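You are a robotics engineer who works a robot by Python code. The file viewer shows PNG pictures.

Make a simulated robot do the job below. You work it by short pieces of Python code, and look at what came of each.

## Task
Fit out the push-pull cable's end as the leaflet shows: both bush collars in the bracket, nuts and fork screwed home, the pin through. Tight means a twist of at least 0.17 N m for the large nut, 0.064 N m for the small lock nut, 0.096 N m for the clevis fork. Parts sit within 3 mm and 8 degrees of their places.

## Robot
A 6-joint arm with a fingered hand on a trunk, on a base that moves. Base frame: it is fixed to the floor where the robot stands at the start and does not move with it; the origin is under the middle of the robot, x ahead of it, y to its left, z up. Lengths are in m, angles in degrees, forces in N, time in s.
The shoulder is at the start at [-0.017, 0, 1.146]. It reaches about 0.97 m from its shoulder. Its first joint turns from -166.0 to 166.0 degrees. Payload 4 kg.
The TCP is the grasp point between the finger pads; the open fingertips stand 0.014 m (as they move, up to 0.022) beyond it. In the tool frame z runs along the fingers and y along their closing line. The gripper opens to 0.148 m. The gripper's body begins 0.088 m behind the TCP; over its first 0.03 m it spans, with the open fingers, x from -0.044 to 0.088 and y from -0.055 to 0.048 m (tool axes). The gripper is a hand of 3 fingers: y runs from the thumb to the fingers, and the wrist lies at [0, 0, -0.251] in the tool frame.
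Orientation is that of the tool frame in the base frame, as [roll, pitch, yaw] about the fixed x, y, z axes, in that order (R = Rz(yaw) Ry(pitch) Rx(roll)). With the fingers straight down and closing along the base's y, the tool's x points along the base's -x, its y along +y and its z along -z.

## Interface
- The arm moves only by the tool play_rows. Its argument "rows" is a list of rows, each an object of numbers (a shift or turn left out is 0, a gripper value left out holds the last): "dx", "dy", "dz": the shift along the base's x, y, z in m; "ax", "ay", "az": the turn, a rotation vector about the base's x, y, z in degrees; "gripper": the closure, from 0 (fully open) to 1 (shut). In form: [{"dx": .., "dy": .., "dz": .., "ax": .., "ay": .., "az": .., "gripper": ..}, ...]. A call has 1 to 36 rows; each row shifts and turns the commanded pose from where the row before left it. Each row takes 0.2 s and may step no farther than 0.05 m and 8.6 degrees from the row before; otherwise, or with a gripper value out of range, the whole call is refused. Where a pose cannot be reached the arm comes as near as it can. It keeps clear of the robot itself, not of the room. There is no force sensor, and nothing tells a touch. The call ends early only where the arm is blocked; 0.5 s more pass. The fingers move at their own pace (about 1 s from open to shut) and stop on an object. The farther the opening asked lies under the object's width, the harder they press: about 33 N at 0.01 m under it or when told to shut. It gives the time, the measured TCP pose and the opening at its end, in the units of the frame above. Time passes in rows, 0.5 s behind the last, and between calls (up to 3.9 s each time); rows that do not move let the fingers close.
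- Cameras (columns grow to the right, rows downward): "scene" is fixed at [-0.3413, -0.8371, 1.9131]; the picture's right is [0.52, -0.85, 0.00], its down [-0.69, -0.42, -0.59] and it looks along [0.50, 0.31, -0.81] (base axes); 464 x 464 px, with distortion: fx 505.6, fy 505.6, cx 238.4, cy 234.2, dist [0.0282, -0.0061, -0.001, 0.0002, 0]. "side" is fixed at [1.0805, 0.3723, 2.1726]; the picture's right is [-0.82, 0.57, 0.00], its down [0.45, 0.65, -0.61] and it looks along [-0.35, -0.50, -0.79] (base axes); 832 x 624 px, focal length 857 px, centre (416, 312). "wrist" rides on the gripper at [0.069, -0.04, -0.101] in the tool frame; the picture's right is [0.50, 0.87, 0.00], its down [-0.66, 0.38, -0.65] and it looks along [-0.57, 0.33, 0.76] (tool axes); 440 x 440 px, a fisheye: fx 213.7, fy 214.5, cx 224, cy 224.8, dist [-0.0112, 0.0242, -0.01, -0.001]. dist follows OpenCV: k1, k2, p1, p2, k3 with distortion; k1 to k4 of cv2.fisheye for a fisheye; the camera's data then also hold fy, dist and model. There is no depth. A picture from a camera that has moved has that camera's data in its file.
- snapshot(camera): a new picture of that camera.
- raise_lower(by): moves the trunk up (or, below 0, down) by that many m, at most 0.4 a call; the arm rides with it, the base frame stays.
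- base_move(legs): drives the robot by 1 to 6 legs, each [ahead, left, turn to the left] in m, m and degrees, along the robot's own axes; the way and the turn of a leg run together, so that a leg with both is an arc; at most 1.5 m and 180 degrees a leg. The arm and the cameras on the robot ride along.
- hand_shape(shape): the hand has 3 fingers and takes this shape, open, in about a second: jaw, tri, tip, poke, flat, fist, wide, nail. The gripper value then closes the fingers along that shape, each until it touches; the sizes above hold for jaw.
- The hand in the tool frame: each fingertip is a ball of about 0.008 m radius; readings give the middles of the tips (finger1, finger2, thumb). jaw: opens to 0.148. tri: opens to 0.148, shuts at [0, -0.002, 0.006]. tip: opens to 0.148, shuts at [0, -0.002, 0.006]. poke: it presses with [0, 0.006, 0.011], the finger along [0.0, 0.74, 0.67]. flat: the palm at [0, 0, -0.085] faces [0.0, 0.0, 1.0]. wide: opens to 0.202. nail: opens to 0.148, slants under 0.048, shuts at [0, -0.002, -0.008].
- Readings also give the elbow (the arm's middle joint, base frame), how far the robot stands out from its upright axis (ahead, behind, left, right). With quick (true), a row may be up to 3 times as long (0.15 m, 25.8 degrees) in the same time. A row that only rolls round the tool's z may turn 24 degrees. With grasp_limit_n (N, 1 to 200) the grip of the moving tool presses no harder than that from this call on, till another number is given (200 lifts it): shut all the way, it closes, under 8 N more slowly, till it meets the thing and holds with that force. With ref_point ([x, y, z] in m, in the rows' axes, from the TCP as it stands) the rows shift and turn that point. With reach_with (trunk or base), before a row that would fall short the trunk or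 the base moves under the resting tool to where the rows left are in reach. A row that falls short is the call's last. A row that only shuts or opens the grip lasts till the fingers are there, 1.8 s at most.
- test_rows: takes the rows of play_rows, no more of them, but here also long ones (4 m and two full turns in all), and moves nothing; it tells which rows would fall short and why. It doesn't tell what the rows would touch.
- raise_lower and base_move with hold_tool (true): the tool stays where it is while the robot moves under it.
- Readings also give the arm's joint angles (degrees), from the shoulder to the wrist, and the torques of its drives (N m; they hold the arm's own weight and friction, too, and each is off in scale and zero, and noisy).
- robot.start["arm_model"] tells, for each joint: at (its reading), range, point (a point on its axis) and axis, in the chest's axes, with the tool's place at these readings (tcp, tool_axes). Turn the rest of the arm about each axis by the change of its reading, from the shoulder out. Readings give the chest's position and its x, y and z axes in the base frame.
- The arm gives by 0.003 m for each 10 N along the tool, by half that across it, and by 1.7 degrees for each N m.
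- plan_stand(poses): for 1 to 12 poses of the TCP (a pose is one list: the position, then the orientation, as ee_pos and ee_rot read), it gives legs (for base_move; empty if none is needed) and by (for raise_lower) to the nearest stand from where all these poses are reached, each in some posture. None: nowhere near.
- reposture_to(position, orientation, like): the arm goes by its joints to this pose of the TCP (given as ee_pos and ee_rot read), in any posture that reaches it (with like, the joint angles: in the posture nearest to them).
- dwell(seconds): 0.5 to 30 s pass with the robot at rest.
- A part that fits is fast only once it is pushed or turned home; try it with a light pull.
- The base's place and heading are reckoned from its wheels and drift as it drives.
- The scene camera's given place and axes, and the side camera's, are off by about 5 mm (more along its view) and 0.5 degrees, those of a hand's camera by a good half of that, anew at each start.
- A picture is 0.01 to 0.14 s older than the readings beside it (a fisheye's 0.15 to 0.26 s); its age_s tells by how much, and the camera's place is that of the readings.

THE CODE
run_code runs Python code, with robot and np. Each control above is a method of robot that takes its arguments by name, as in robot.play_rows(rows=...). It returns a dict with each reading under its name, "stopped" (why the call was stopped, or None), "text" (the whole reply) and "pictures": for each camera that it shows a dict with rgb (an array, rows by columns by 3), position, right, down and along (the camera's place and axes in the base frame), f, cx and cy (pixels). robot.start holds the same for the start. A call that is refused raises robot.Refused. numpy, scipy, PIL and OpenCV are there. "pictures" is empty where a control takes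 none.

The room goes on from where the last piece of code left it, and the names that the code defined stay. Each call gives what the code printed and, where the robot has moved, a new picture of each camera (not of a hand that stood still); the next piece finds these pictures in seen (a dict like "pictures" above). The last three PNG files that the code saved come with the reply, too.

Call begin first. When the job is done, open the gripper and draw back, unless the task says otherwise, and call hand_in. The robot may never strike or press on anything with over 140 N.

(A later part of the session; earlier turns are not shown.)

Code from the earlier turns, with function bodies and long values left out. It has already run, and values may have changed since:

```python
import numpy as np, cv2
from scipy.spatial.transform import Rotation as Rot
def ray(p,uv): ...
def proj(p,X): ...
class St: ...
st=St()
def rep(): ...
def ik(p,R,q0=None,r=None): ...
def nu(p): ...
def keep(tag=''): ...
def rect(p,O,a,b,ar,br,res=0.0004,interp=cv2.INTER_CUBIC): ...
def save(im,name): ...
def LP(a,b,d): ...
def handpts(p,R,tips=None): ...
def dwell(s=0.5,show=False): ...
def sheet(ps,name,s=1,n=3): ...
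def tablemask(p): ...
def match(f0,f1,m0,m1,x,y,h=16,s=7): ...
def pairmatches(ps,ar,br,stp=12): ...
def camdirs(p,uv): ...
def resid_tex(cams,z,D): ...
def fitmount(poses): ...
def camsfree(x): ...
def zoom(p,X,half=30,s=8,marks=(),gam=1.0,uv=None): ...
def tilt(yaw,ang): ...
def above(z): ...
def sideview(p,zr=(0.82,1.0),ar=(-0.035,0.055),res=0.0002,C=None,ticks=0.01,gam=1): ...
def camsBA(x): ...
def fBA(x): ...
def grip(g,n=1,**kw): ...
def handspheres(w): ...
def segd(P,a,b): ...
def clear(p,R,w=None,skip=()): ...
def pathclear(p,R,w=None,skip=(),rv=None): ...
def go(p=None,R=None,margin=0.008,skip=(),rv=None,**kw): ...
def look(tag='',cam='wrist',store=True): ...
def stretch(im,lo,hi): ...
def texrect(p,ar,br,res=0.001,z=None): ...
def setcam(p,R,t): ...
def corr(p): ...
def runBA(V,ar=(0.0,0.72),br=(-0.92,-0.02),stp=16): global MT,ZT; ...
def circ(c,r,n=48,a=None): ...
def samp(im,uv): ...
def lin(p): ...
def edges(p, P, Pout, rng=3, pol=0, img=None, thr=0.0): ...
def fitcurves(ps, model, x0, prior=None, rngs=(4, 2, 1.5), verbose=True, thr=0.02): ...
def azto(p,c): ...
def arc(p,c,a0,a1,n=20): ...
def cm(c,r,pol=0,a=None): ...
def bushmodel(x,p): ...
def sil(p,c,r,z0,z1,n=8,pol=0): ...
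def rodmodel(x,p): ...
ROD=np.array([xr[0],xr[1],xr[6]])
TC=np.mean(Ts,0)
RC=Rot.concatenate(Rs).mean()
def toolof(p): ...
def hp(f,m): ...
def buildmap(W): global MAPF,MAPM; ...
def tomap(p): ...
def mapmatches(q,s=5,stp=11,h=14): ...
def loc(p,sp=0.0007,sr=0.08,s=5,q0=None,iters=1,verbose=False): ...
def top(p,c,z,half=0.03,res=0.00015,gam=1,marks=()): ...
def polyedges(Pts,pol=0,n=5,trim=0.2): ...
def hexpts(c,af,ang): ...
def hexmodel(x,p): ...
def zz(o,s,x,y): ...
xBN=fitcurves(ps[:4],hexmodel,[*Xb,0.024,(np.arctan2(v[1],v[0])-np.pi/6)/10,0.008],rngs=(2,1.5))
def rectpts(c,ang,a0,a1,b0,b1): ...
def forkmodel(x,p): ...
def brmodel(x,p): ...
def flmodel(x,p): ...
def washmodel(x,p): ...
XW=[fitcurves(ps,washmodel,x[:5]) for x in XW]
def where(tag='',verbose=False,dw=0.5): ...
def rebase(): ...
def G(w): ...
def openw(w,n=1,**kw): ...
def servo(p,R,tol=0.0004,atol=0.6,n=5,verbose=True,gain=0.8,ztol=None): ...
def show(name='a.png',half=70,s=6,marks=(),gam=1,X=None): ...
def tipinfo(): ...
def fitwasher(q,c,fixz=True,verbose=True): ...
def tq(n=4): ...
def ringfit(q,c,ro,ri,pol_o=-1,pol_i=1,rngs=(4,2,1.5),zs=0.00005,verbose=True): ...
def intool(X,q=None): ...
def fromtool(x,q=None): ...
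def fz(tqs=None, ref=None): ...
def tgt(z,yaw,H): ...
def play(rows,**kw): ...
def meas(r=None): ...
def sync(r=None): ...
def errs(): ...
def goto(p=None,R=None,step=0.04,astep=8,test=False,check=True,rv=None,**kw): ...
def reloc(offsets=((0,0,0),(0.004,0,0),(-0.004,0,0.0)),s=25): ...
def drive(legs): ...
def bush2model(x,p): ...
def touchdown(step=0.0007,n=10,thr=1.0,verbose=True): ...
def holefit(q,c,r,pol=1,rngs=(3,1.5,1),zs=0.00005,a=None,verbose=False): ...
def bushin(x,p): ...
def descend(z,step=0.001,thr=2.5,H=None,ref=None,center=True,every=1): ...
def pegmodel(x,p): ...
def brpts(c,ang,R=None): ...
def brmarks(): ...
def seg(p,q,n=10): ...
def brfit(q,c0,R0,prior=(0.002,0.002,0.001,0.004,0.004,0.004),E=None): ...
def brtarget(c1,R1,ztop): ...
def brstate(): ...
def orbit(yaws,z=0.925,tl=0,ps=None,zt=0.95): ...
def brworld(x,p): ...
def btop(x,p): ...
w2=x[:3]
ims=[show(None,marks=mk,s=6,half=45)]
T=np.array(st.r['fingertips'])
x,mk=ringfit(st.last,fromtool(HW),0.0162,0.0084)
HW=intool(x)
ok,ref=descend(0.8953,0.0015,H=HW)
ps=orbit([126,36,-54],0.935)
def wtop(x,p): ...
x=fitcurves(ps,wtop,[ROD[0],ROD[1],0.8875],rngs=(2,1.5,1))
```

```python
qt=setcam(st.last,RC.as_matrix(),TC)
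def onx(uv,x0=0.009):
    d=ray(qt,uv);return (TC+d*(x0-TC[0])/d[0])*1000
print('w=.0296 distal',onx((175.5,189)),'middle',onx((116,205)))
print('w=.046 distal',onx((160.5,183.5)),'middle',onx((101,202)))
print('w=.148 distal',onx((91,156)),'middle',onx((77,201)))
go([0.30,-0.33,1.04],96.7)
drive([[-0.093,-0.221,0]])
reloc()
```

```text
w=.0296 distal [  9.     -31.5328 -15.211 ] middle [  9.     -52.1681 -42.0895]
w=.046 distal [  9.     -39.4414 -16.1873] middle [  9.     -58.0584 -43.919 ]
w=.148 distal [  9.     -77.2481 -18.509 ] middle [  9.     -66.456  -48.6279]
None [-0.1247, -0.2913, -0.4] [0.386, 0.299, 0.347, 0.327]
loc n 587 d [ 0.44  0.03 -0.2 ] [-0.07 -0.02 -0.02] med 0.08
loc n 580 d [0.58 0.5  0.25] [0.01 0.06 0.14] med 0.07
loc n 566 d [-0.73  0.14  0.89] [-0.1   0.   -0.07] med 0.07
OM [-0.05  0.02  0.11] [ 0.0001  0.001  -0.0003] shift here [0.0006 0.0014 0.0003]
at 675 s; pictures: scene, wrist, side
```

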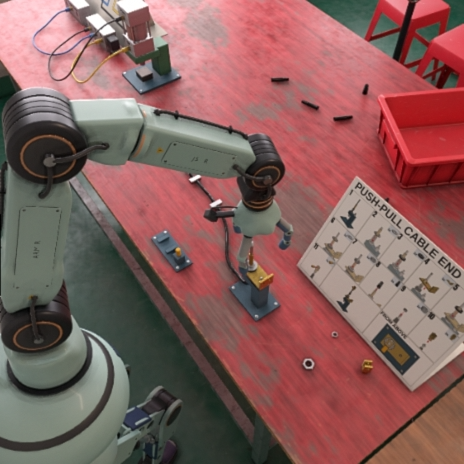

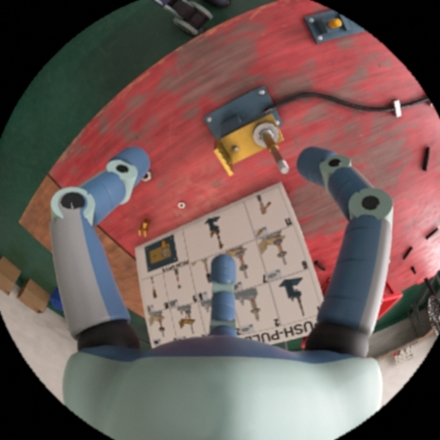

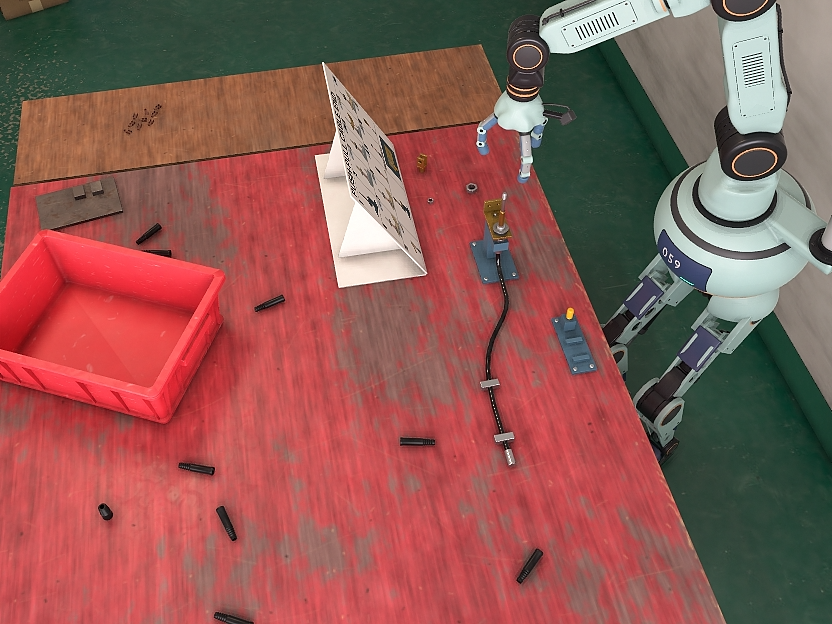

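```python
def handspheres(w):
    rt=w/2+0.008;out=[]
    rm=np.interp(rt,[0.008,0.022,0.031,0.082],[0.044,0.052,0.058,0.068]);rd=np.interp(rt,[0.008,0.031,0.082],[0.019,0.0395,0.078])
    for a in (30,150,270):
        d=np.array([np.cos(np.radians(a)),np.sin(np.radians(a)),0]);z=np.array([0,0,1.])
        ch=[d*0.035-z*0.1,d*rm-z*0.044,d*rd-z*0.016,d*rt+z*0.006];rr=[0.018,0.014,0.011,0.008]
        for k in range(3):
            for t in np.linspace(0,1,5): out.append(np.r_[ch[k]*(1-t)+ch[k+1]*t,rr[k]*(1-t)+rr[k+1]*t])
    for z in (-0.14,-0.17,-0.21,-0.25): out.append([0,0,z,0.05])
    for t in np.linspace(0,1,4): out.append(np.r_[np.array([0.075,-0.043,-0.115])*t+np.array([0.035,-0.02,-0.15])*(1-t),0.024])
    return np.array(out)
BN=xBN[:3].copy();yn=np.degrees(xBN[4]*10)+90
go([BN[0],BN[1],1.0],yn);openw(0.036,1)
go([BN[0],BN[1],0.80]);servo([BN[0],BN[1],0.80],yn,n=2)
x=fitcurves([st.last],hexmodel,xBN,prior=[.01,.01,.0001,.0002,.01,.0002],rngs=(2,1.5));BN=x[:3];print(np.degrees(x[4]*10))
goto([BN[0],BN[1],0.780],step=0.008);servo([BN[0],BN[1],0.7775],yn,n=4)
t,ref=touchdown(thr=0.6)
ims=[show(None,s=6,half=45,marks=[m[0] for m in hexmodel(x,st.last)])]
grip(1.0,grasp_limit_n=6);t,R=where();print(t,tipinfo(),fz(tq(2),ref).round(2))
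ims.append(show(None,s=6,half=45,marks=[m[0] for m in hexmodel(x,st.last)]))
xx,mk=holefit(st.last,BN,0.008);HN=intool(xx);print(HN*1000)
goto(st.p+[0,0,0.02],step=0.007,check=False);where(dw=1.5);xx,mk=holefit(st.last,fromtool(HN),0.008,pol=0);print(intool(xx)*1000,tipinfo(),fz(tq(3),ref).round(2))
ims.append(show(None,s=6,half=45,marks=mk))
sheet(ims,'a.png')
```

```text
servo [-0.41  0.43  0.24] [0.04 0.13 0.33] 85
 servo [1.04 0.02 0.11] [0.11 0.18 0.36] 84
fit [ 0.1455 -0.742   0.7706  0.0244  0.0592  0.0081] med 0.1 n 84
33.92799173875767
 servo [ 0.78  0.69 -2.62] [0.04 0.15 0.4 ] 53
 servo [-0.07  0.08 -0.09] [0.01 0.23 0.39] 50
0.7768 [ 0.1455 -0.7422  0.7775] [-0.07  0.18 -0.11 -0.04  0.01 -0.02]
0.7761 [ 0.1456 -0.7421  0.7767] [-0.02  0.17 -0.06 -0.05  0.01 -0.02]
0.7754 [ 0.1447 -0.7426  0.7758] [-0.15  0.53  1.24 -0.13  0.01 -0.03]
[ 0.1449 -0.7426  0.776 ] w 0.0210 r [18.2 18.6 17.5] z [5.7 6.7 5. ] [ 0.04  0.2   0.3   0.04  0.01 -0.01]
[-0.2713  1.1962  5.3436]
[-0.7476  1.1724  5.2973] w 0.0206 r [18.2 18.2 17.7] z [5.7 5.8 6. ] [-0.44  0.67  0.09 -0.16 -0.09 -0.01]
at 695 s; pictures: scene, wrist, side, a.png
```

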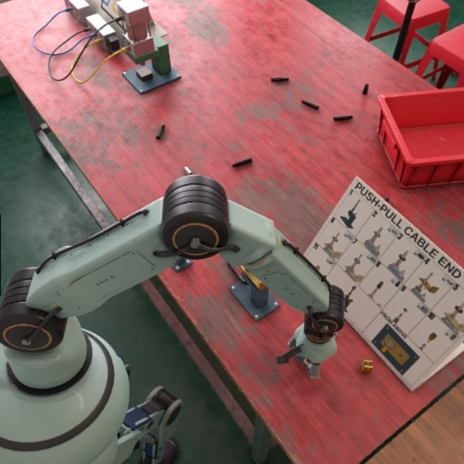

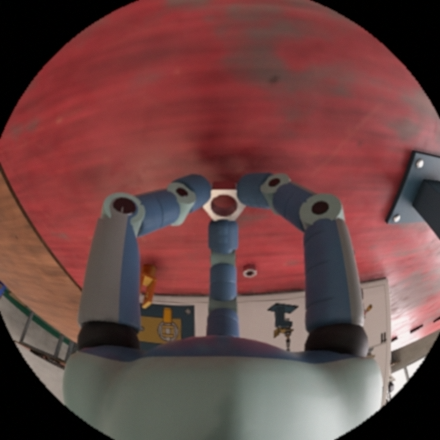

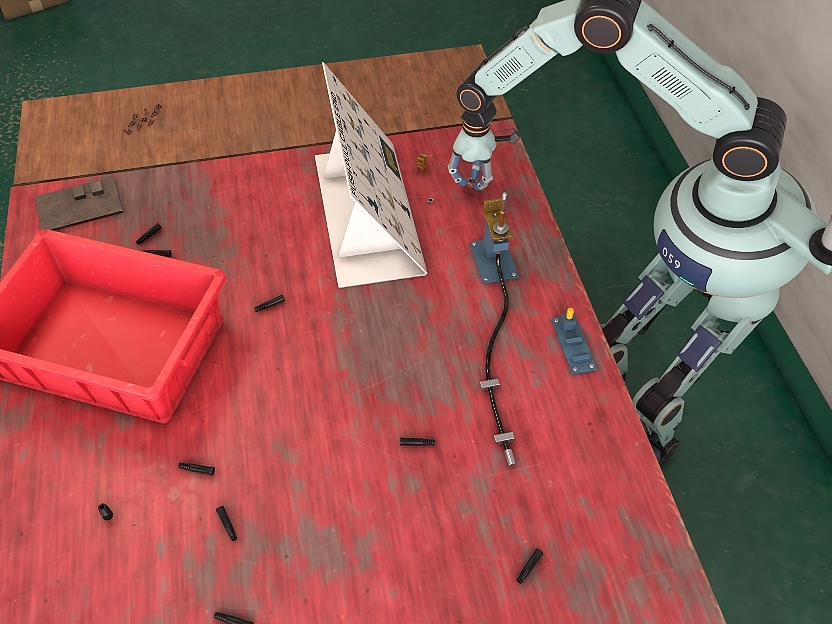

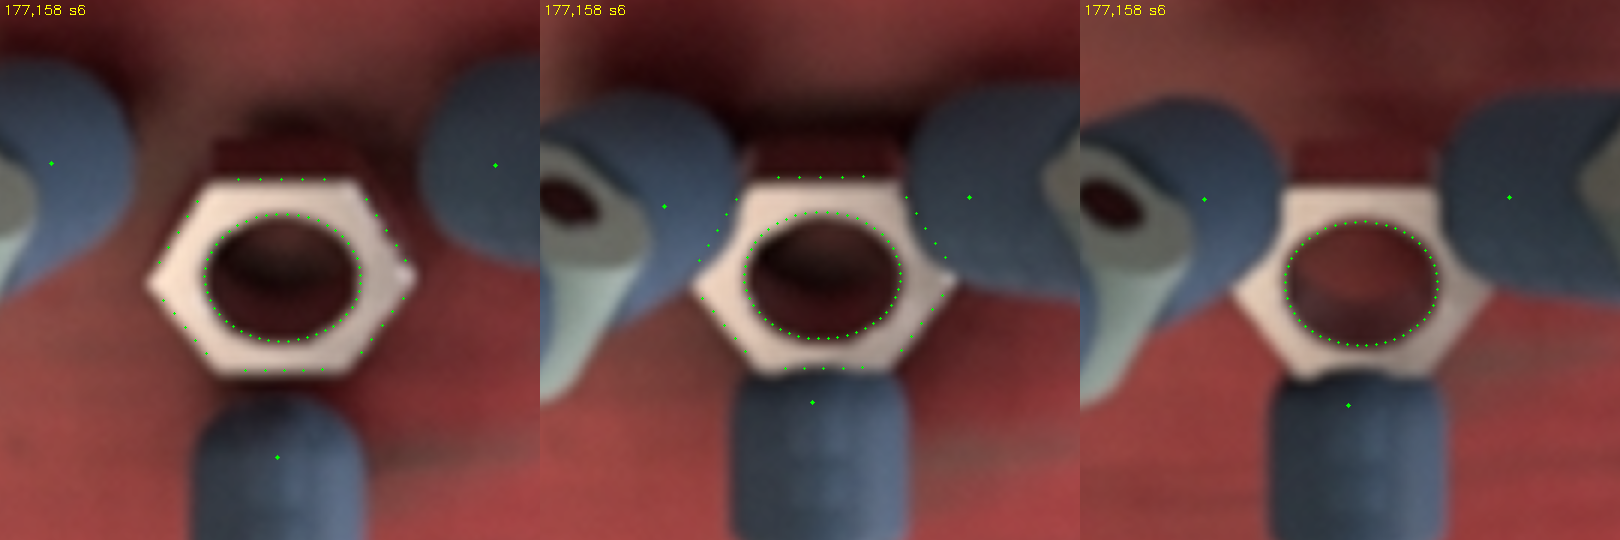

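```python
go([st.p[0],st.p[1],1.02],step=0.03);go(above(1.02),170,step=0.03);goto(above(1.02),214);where();rep()
def nutin(x,p):
    E=polyedges(hexpts(x[:3],0.0244,x[3]*10),0);o=[cm(x[:3],0.0081,1)]
    a=np.degrees(azto(p,x[:3]))
    for k,e in enumerate(E):
        d=(np.degrees(x[3]*10)+60+60*k-a+180)%360-180
        if abs(abs(d)-120)<30 or abs(d)<30: o.append((e[0],e[1],-1))
    return o
x=fitcurves([st.last],nutin,[*fromtool(HN),np.radians(214-90)/10],prior=[.01,.01,.0007,.01],rngs=(2,1.5,1));HN=intool(x[:3]);print(HN*1000,np.degrees(x[3]*10))
ims=[show(None,s=7,half=40,marks=[m[0] for m in nutin(x,st.last)])]
servo(tgt(1.012,214,HN),214,n=2,tol=0.001)
goto(tgt(0.92,214,HN),step=0.012);servo(tgt(0.916,214,HN),214,n=4,tol=0.0003,ztol=0.001)
ims.append(show(None,s=7,half=40))
ok,ref=descend(0.90,0.001,H=HN,thr=2.5);print(ok);ims.append(show(None,s=7,half=40))
sheet(ims,'a.png')
```

```text
t 701.1 pos [0.2451, -0.521, 1.0202] rot [179.8, 0.1, -146.2] w 0.0199 | cmd [ 0.2464 -0.521   1.02  ] [-180.    0. -146.] 
  q [31.5, 10.1, 0.0, 104.9, 6.0, 57.3, -158.6] tq [1.07, -15.58, 0.09, -6.06, 0.02, -0.02, 0.06] tips [[0.0156, 0.0099, 0.0068], [-0.0152, 0.0089, 0.0062], [0.0002, -0.0177, 0.006]]
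fit [ 0.2455 -0.5201  1.017   0.216 ] med 0.27 n 61
[0.2254 0.6772 3.3307] 123.7517466202984
 servo [ 0.89 -0.92 -8.3 ] [-0.17 -0.1   0.08] 359
 servo [0.26 0.09 0.6 ] [-0.13 -0.11  0.1 ] 347
 servo [ 0.06  0.28 -3.98] [-0.1  -0.11  0.12] 227
 servo [-0.55 -0.09  0.03] [-0.15 -0.05  0.12] 235
 servo [0.26 0.45 0.01] [-0.15 -0.07  0.12] 219
 servo [0.19 0.42 0.08] [-0.16 -0.08  0.12] 222
0.915 [ 0.2465 -0.5218  0.9147] [-0.44 -0.35] [ 0.32 -0.19 -0.    0.05  0.07  0.01] w 0.0207 r [17.3 18.6 17.7] z [4.9 4.6 6. ]
0.914 [ 0.2475 -0.5213  0.9136] [0.52 0.13] [ 0.27 -0.2  -0.06  0.06  0.06  0.01] w 0.0207 r [18.3 18.9 17.7] z [4.7 5.6 6. ]
0.913 [ 0.2476 -0.5213  0.9126] [0.63 0.14] [ 0.33 -0.09 -0.25  0.02  0.07  0.  ] w 0.0207 r [18.3 18.9 17.7] z [4.7 5.6 6. ]
0.912 [ 0.2471 -0.5216  0.912 ] [ 0.16 -0.2 ] [ 0.15 -0.11 -0.03  0.01  0.03  0.  ] w 0.0207 r [18.3 18.9 17.7] z [4.7 5.6 6. ]
0.911 [ 0.247  -0.5216  0.9108] [ 0.01 -0.2 ] [ 0.21 -0.11 -0.05  0.02  0.04  0.01] w 0.0207 r [18.3 18.9 17.7] z [4.7 5.6 6. ]
0.91 [ 0.247  -0.5218  0.9098] [ 0.05 -0.31] [ 0.06 -0.4  -0.23  0.05  0.07 -0.01] w 0.0207 r [18.  18.9 17.7] z [6.3 5.6 6. ]
0.909 [ 0.2469 -0.5219  0.9084] [-0.1  -0.45] [-0.39 -0.65 -1.16  0.05  0.09  0.02] w 0.0200 r [18.  18.9 17.7] z [6.3 5.6 6. ]
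0.908 [ 0.2472 -0.5217  0.9083] [ 0.18 -0.28] [-0.16 -0.79 -0.23  0.01  0.22 -0.  ] w 0.0206 r [18.  17.2 17.7] z [6.3 5.2 6. ]
0.907 [ 0.2468 -0.5216  0.9078] [-0.23 -0.13] [ 1.32 -2.28  2.53  0.04  0.12  0.01] w 0.0207 r [18.  17.7 17.7] z [6.3 4.6 6. ]
False
at 722 s; pictures: scene, wrist, side, a.png
```

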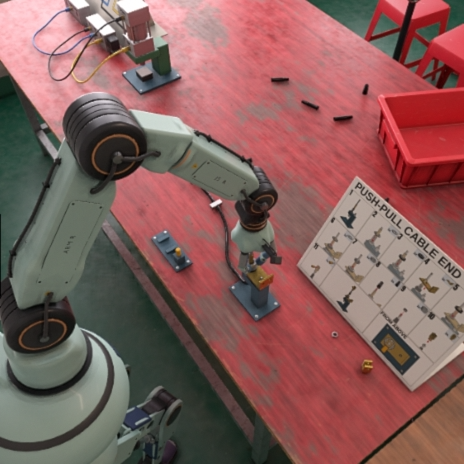

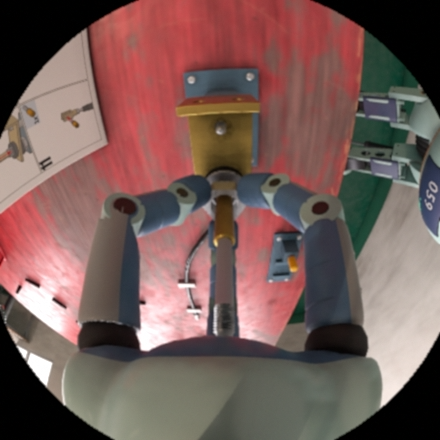

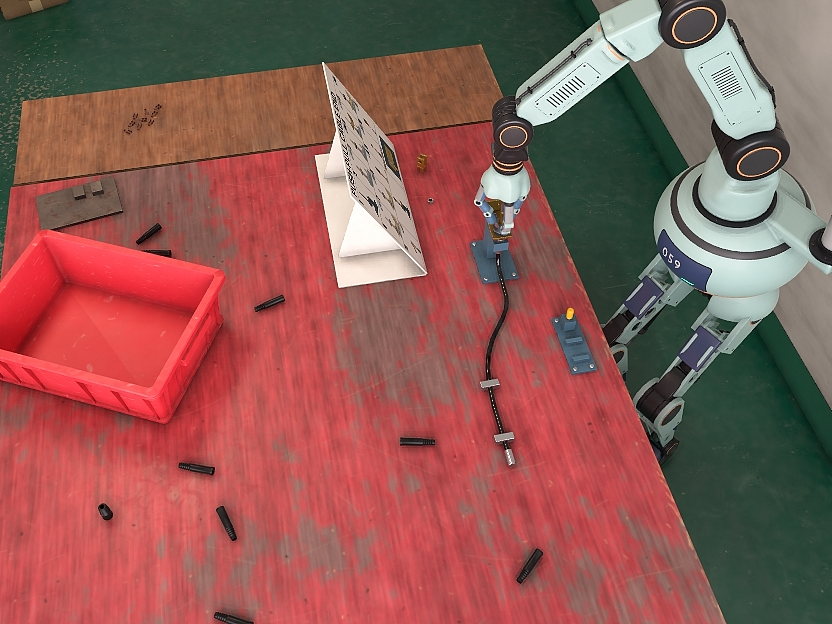

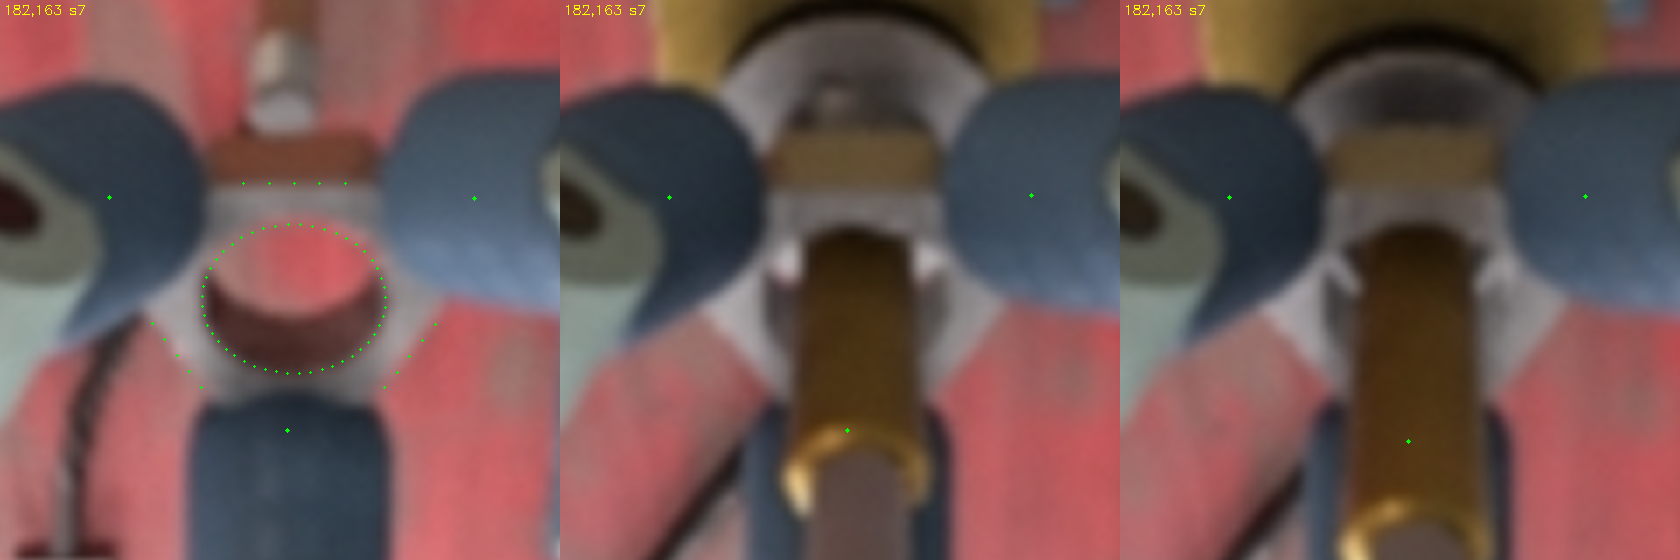

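```python
def yawof(R): return R.as_euler('xyz',degrees=True)[2]
def turn(ang,pitch=0.0,astep=8.0,dxy=(0,0),dz=0,**kw):
    # ang>0: clockwise from above, about the rod axis
    n=max(1,int(np.ceil(abs(ang)/astep)));rows=[];p=st.p.copy()
    for i in range(n):
        rel=p-ROD;rel[2]=0;nw=Rot.from_rotvec([0,0,-ang/n],degrees=True).apply(rel);d=nw-rel
        d[2]=(-pitch*ang/360+dz)/n;d[:2]+=np.array(dxy)/n;p=p+d
        rows.append(dict(dx=d[0],dy=d[1],dz=d[2],az=-ang/n))
    return play(rows,**kw)
def status(ref,H=None,n=2,lab=''):
    t,R=where();T=tq(n);F=fz(T,ref)
    print(lab,f'q7 {st.r["joint angles"][6]:.1f} yaw {yawof(R):.1f}/{yawof(st.R):.1f} cmdz {st.p[2]:.4f} z {t[2]:.4f} xy',((t-ROD)[:2]*1000).round(1),'F',F[:3].round(1),f'M7 {T[6]-ref[6]:.3f}',tipinfo())
    return F,T[6]-ref[6]
ims=[]
for i in range(6):
    turn(30);F,M=status(ref);ims.append(show(None,s=7,half=36))
    if abs(M)>0.2 or F[2]<-3: break
sheet(ims,'a.png')
```

```text
q7 -130.0 yaw -175.6/-176.0 cmdz 0.9070 z 0.9080 xy [ 0.1 -0.6] F [ 1.2 -2.8  2.7] M7 0.020 w 0.0210 r [18.6 17.7 17.7] z [5.  4.6 6. ]
 q7 -100.1 yaw 154.0/154.0 cmdz 0.9070 z 0.9078 xy [-0.2 -1. ] F [ 0.4 -0.8  3.1] M7 0.030 w 0.0210 r [18.6 17.4 17.7] z [5.  5.5 6. ]
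 q7 -69.9 yaw 123.9/124.0 cmdz 0.9070 z 0.9074 xy [-0.7 -0.6] F [ 0.1 -0.5  2.9] M7 0.020 w 0.0209 r [18.6 18.2 17.7] z [5.  4.8 6. ]
 q7 -39.6 yaw 93.9/94.0 cmdz 0.9070 z 0.9071 xy [-1.   0.1] F [ 0.5 -0.8  2.7] M7 0.015 w 0.0210 r [18.6 18.2 17.5] z [5.  4.8 4.6]
 q7 -9.5 yaw 63.8/64.0 cmdz 0.9070 z 0.9071 xy [-0.9  0.4] F [ 0.6 -0.7  1.1] M7 0.005 w 0.0210 r [18.7 18.5 17.5] z [5.3 4.4 4.6]
 q7 20.6 yaw 33.8/34.0 cmdz 0.9070 z 0.9068 xy [-0.6  0.6] F [ 0.7 -0.2  2.3] M7 0.000 w 0.0206 r [18.7 18.5 17.5] z [5.3 4.7 4.6]
at 735 s; pictures: scene, wrist, side, a.png
```

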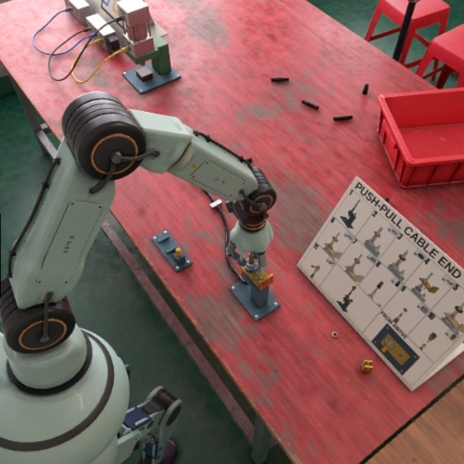

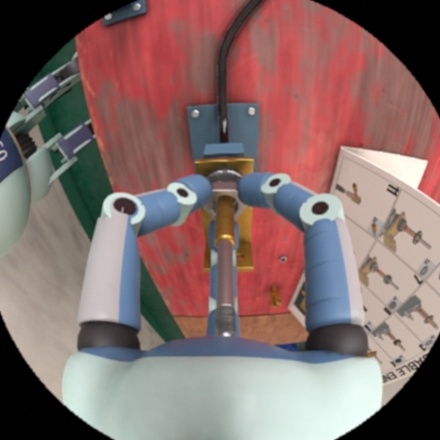

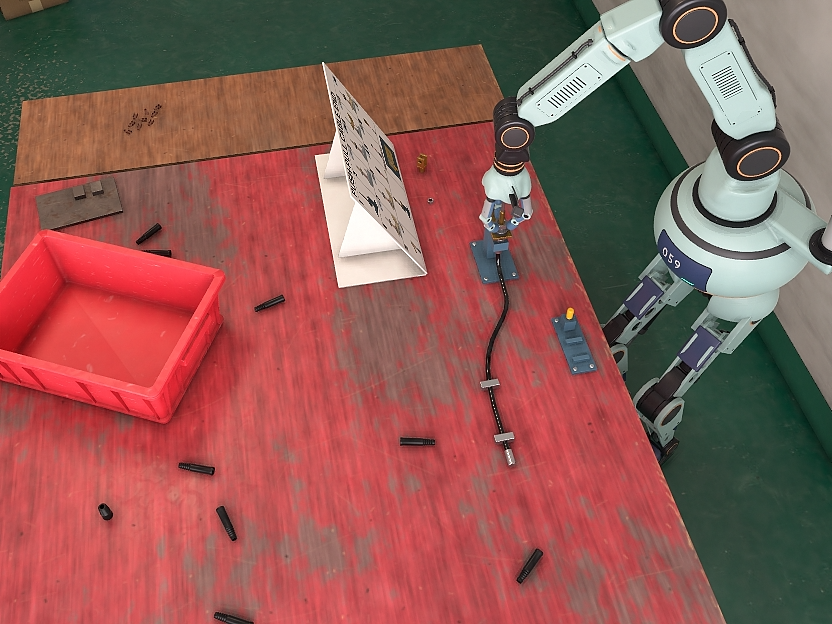

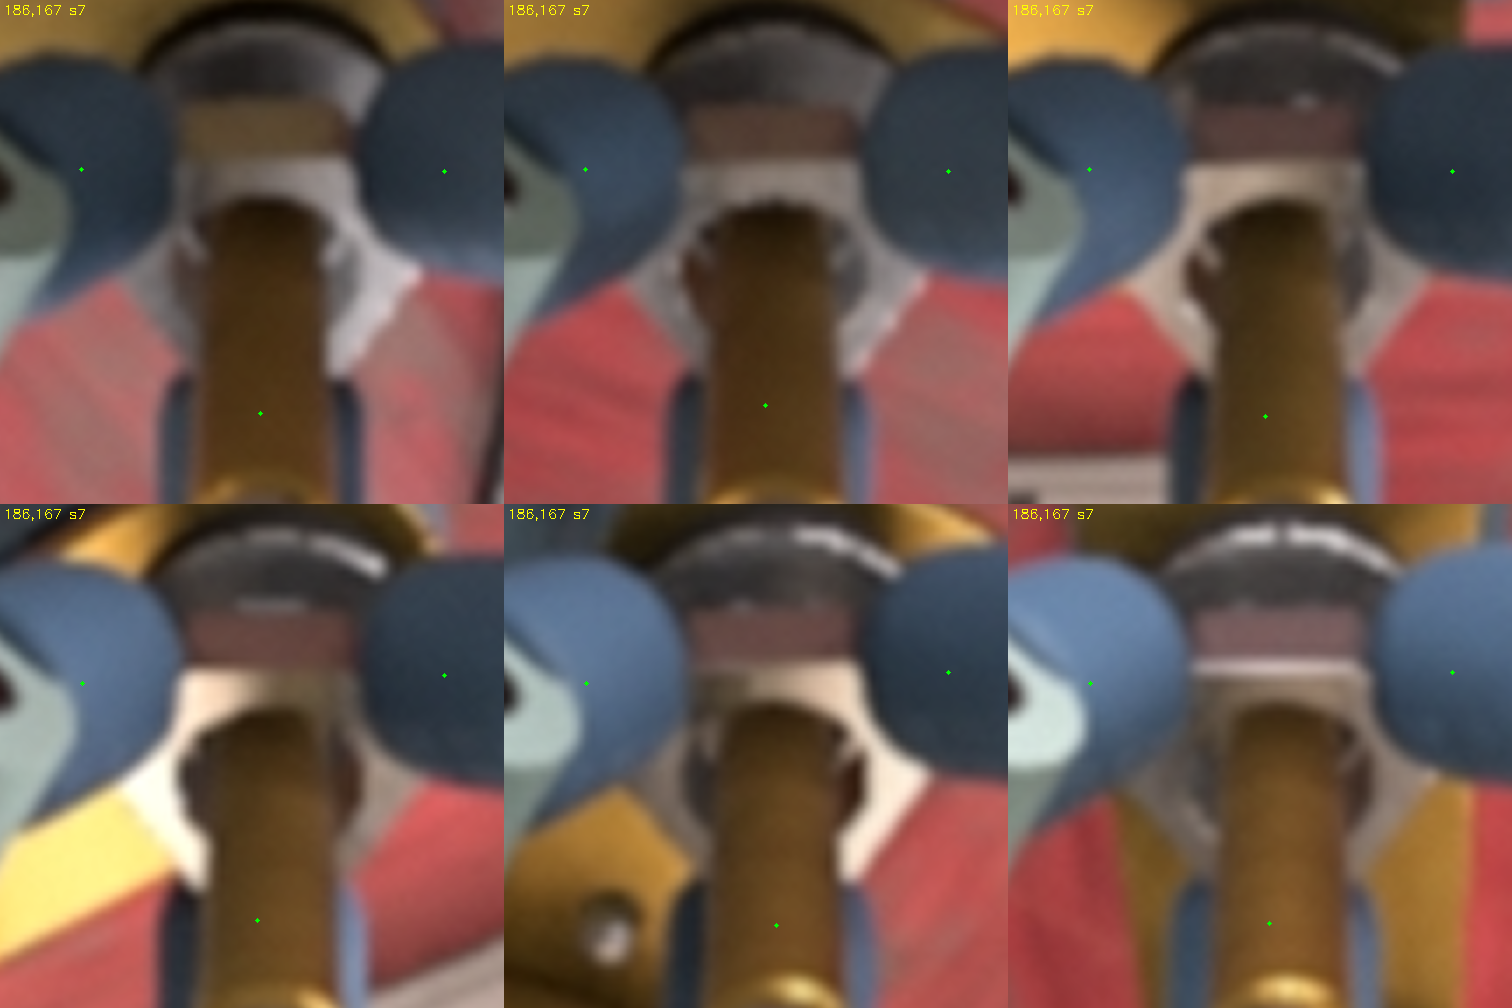

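```python
for i in range(4):
    turn(35,0.002);F,M=status(ref)
    if abs(M)>0.2: break
play([dict(dz=0.0015)]);status(ref,lab='pull');play([dict(dz=0.001)]);status(ref,lab='pull')
play([dict(dz=-0.002)]);status(ref,lab='back')
```

```text
q7 55.6 yaw -1.1/-1.0 cmdz 0.9068 z 0.9073 xy [-0.2  0.9] F [1.5 0.  0.3] M7 -0.005 w 0.0211 r [18.7 17.2 17.5] z [5.3 5.8 4.6]
 q7 90.7 yaw -36.2/-36.0 cmdz 0.9066 z 0.9069 xy [0.5 0.4] F [1.1 0.1 0.2] M7 -0.015 w 0.0212 r [18.7 17.8 17.5] z [5.3 5.8 4.6]
 q7 125.3 yaw -70.9/-71.0 cmdz 0.9064 z 0.9068 xy [0.4 0.4] F [ 0.4 -0.5  0. ] M7 -0.005 w 0.0212 r [18.7 17.8 17.5] z [5.3 5.8 4.6]
 q7 159.8 yaw -105.9/-106.0 cmdz 0.9062 z 0.9066 xy [ 0.3 -0.3] F [ 0.2 -0.1  0.2] M7 0.005 w 0.0209 r [17.3 18.4 16.8] z [6.5 4.6 5.6]
pull q7 159.8 yaw -105.8/-106.0 cmdz 0.9077 z 0.9071 xy [ 0.3 -0.6] F [ 0.8 -0.  -2.3] M7 0.025 w 0.0206 r [17.2 17.8 17. ] z [4.3 5.9 5.7]
pull q7 159.8 yaw -105.8/-106.0 cmdz 0.9087 z 0.9077 xy [-0.1 -0.6] F [ 1.2 -0.2 -4.9] M7 0.030 w 0.0200 r [17.5 18.4 17.9] z [6.6 5.2 5.2]
back q7 159.9 yaw -105.8/-106.0 cmdz 0.9067 z 0.9074 xy [ 0.3 -0.5] F [ 0.6  0.  -1.5] M7 0.015 w 0.0200 r [17.5 18.4 17.1] z [6.6 5.2 5.9]
at 749 s; pictures: scene, wrist, side
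```

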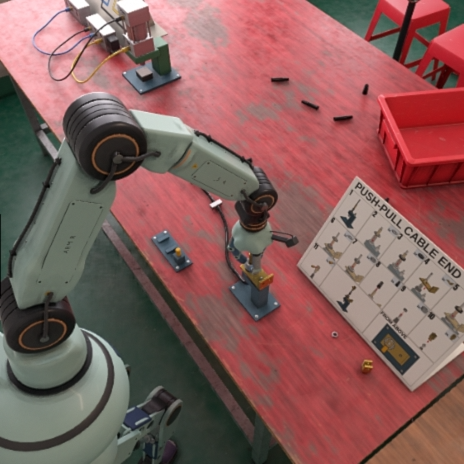

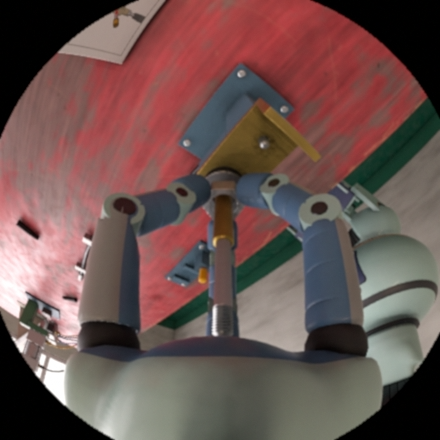

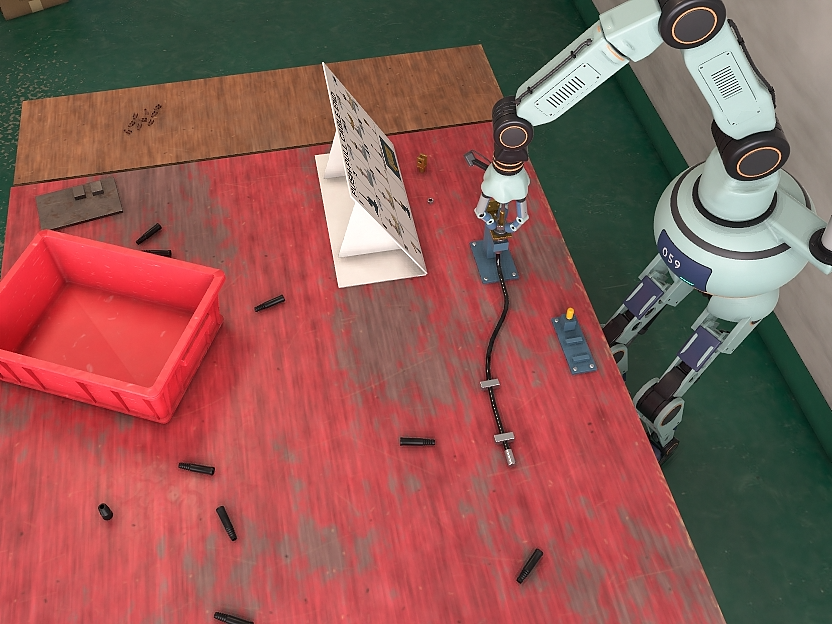

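```python
def nutmodel(af,ri):
    def md(x,p):
        c=[ROD[0]+x[2],ROD[1]+x[3],x[0]]
        E=polyedges(hexpts(c,af,x[1]*10),0);o=[]
        a=np.degrees(azto(p,c))
        for k,e in enumerate(E):
            d=(np.degrees(x[1]*10)+60+60*k-a+180)%360-180
            if abs(d)<150: o.append((e[0],e[1],0))
            else: o.append((e[0]+[0,0,0],e[1],99))
        return o
    return md
def hexscore(p,z,ang,af):
    # edge strength of the nut's top outline (far flat is hidden by the rod)
    P=hexpts(above(z),af,ang);a=azto(p,ROD);sc=0;im=p['rgb'].astype(np.float32)
    A=[];B=[]
    for k in range(6):
        nrm=ang+np.radians(60+60*k)
        if np.cos(nrm-a)<-0.85: continue
        q=seg(P[k],P[(k+1)%6],8)[1:-1];d=np.array([np.cos(nrm),np.sin(nrm),0])*0.0006
        A.append(q-d);B.append(q+d)
    A=proj(p,np.vstack(A)).astype(np.float32);B=proj(p,np.vstack(B)).astype(np.float32)
    fa=cv2.remap(im,A[None,:,0],A[None,:,1],cv2.INTER_CUBIC)[0];fb=cv2.remap(im,B[None,:,0],B[None,:,1],cv2.INTER_CUBIC)[0]
    return np.sqrt(np.linalg.norm(fa-fb,axis=1)).mean()
def findhex(ps,z0,a0,af,dz=0.002,da=30):
    best=(-1,)
    for z in np.arange(z0-dz,z0+dz+1e-6,0.0004):
        for a in np.arange(a0-da,a0+da,2.5):
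            s=np.mean([hexscore(p,z,np.radians(a),af) for p in ps])
            if s>best[0]: best=(s,z,a)
    _,z1,a1=best
    for z in np.arange(z1-0.0004,z1+0.00041,0.0001):
        for a in np.arange(a1-2,a1+2.1,0.5):
            s=np.mean([hexscore(p,z,np.radians(a),af) for p in ps])
            if s>best[0]: best=(s,z,a)
    return best
def hexmarks(z,a,af):
    P=hexpts(above(z),af,np.radians(a));return [seg(P[k],P[(k+1)%6],6) for k in range(6)]
NZ=0.9033;NA=-106+90
openw(0.038,1);dwell(0.5);ps=[]
goto(above(st.p[2]))
for k in range(3):
    turn(-100);where();ps.append(st.last)
s_,NZ,NA=findhex(ps,NZ,NA,0.0243);print(s_,NZ,NA,yawof(st.R))
sheet([zoom(p,above(NZ),36,7,hexmarks(NZ,NA,0.0243)) for p in ps],'a.png')
```

```text
7.2285895 0.9029999999999998 -15.5 -166.0
at 761 s; pictures: scene, wrist, side, a.png
```

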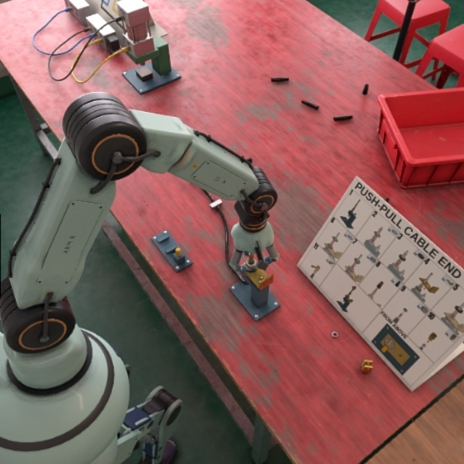

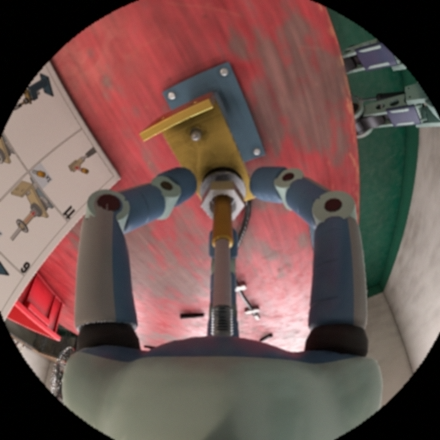

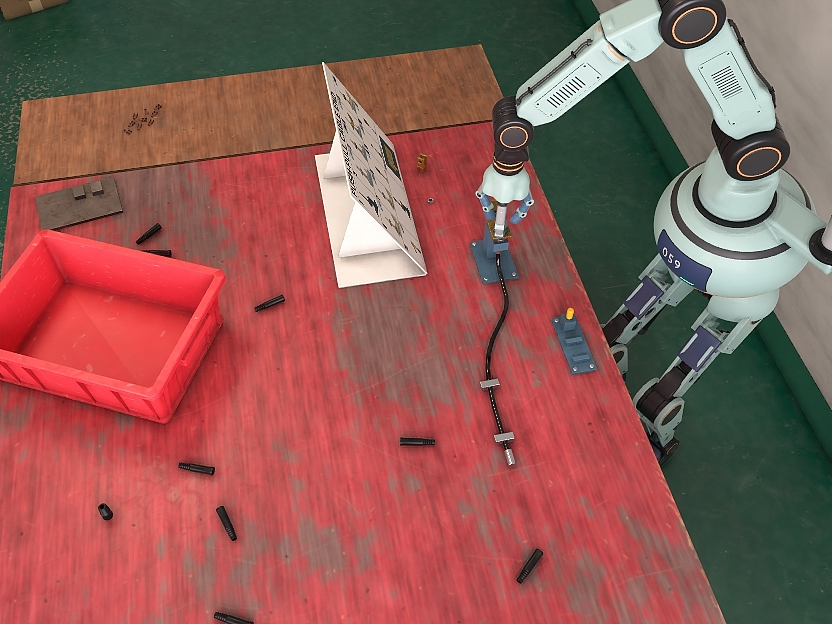

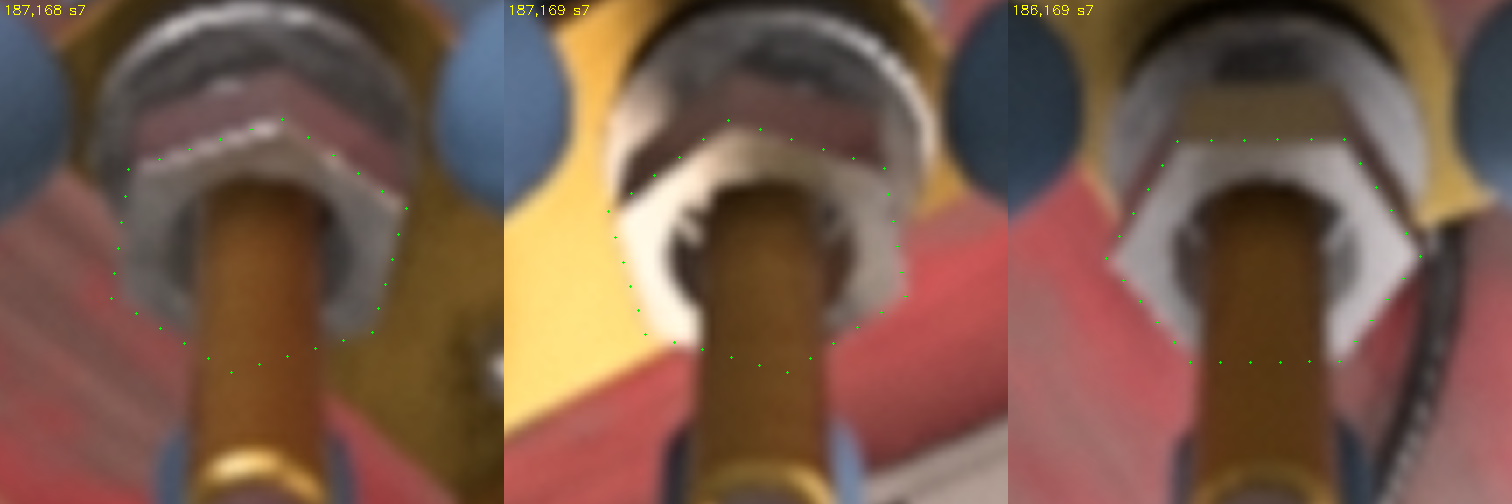

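```python
def q7(): return st.r['joint angles'][6]
def stroke(z,lim,pitch,mstop,total=300,stp=30,zmin=0,verbose=True):
    y=yawof(st.R)
    servo(above(z),st.R,n=3,tol=0.0004,verbose=False)
    ref=tq(4)
    grip(1.0,grasp_limit_n=lim);F,M=status(ref,lab='grip');done=0
    while done<total-1e-6:
        a=min(stp,total-done);dz=np.clip(F[2],-4,4)*0.00012 if abs(F[2])>1.2 else 0
        if st.p[2]-pitch*a/360+dz<zmin: dz=zmin-(st.p[2]-pitch*a/360)
        turn(a,pitch,dz=dz);done+=a;F,M=status(ref,lab=f'{done:3.0f}')
        if M>mstop: return done,True,ref
    return done,False,ref
def rewind(ang,w,z0,a0,af,n=3):
    openw(w,1);dwell(0.5);ps=[]
    for k in range(n):
        turn(-ang/n);where();ps.append(st.last)
    s_,z,a=findhex(ps,z0,a0,af);print('nut',round(s_,2),round(z,4),a,'yaw',yawof(st.R))
    return z,a,[zoom(p,above(z),36,7,hexmarks(z,a,af)) for p in ps]
d,hit,ref=stroke(NZ+0.0028,12,0.002,0.08)
if not hit:
    NZ,NA,ims=rewind(300,0.038,NZ-0.0015,yawof(st.R)+90,0.0243);sheet(ims,'a.png')
```

```text
grip q7 -139.3 yaw -166.2/-166.0 cmdz 0.9058 z 0.9058 xy [-0.3  0.5] F [-0.6 -3.5 -2.2] M7 -0.007 w 0.0180 r [17.2 17.4 18.4] z [5.7 4.9 6. ]
 30 q7 -109.4 yaw 164.1/164.0 cmdz 0.9054 z 0.9059 xy [-0.2  0.6] F [-0.2  0.2 -3.1] M7 -0.013 w 0.0180 r [17.2 17.4 18.4] z [5.7 4.9 6. ]
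 60 q7 -79.2 yaw 133.9/134.0 cmdz 0.9048 z 0.9052 xy [0.3 0.5] F [ 0.3  0.2 -0.4] M7 -0.013 w 0.0181 r [17.2 17.2 18.4] z [5.7 6.2 6. ]
 90 q7 -49.5 yaw 103.7/104.0 cmdz 0.9047 z 0.9051 xy [0.4 0.6] F [ 0.7 -0.5 -0.1] M7 -0.023 w 0.0184 r [16.6 17.9 18.4] z [4.9 6.2 6. ]
120 q7 -19.2 yaw 73.7/74.0 cmdz 0.9045 z 0.9045 xy [0.2 0.7] F [ 0.8 -3.1 -1. ] M7 -0.003 w 0.0190 r [16.6 17.1 17. ] z [4.9 4.3 6.1]
150 q7 10.9 yaw 43.8/44.0 cmdz 0.9043 z 0.9046 xy [0.4 0.2] F [ 1.7 -2.4 -3.1] M7 -0.013 w 0.0189 r [16.6 17.4 17. ] z [4.9 6.2 6.1]
180 q7 40.6 yaw 13.9/14.0 cmdz 0.9038 z 0.9049 xy [0.5 0.6] F [ 1.  -2.7 -3.1] M7 0.007 w 0.0188 r [16.6 17.4 17. ] z [4.9 6.2 6.1]
210 q7 70.7 yaw -16.3/-16.0 cmdz 0.9033 z 0.9046 xy [0.6 0.2] F [ 0.8 -2.4 -2.4] M7 0.007 w 0.0188 r [16.6 17.4 17. ] z [4.9 6.2 6.1]
240 q7 101.1 yaw -46.4/-46.0 cmdz 0.9028 z 0.9041 xy [ 0.5 -0.1] F [-2.3 -2.7 -0.1] M7 -0.003 w 0.0189 r [16.6 17.4 17. ] z [4.9 6.2 6.1]
270 q7 131.0 yaw -76.1/-76.0 cmdz 0.9026 z 0.9040 xy [0.  0.3] F [-1.5 -4.4 -0.5] M7 0.007 w 0.0189 r [16.6 17.  17. ] z [4.9 5.1 6.1]
300 q7 160.6 yaw -105.9/-106.0 cmdz 0.9025 z 0.9039 xy [-0.4 -0. ] F [-0.9 -1.4 -0.3] M7 -0.018 w 0.0184 r [16.6 17.  17.8] z [4.9 4.5 6.1]
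nut 7.1 0.9018 -14.500000000000028 yaw -166.0
at 802 s; pictures: scene, wrist, side, a.png
```

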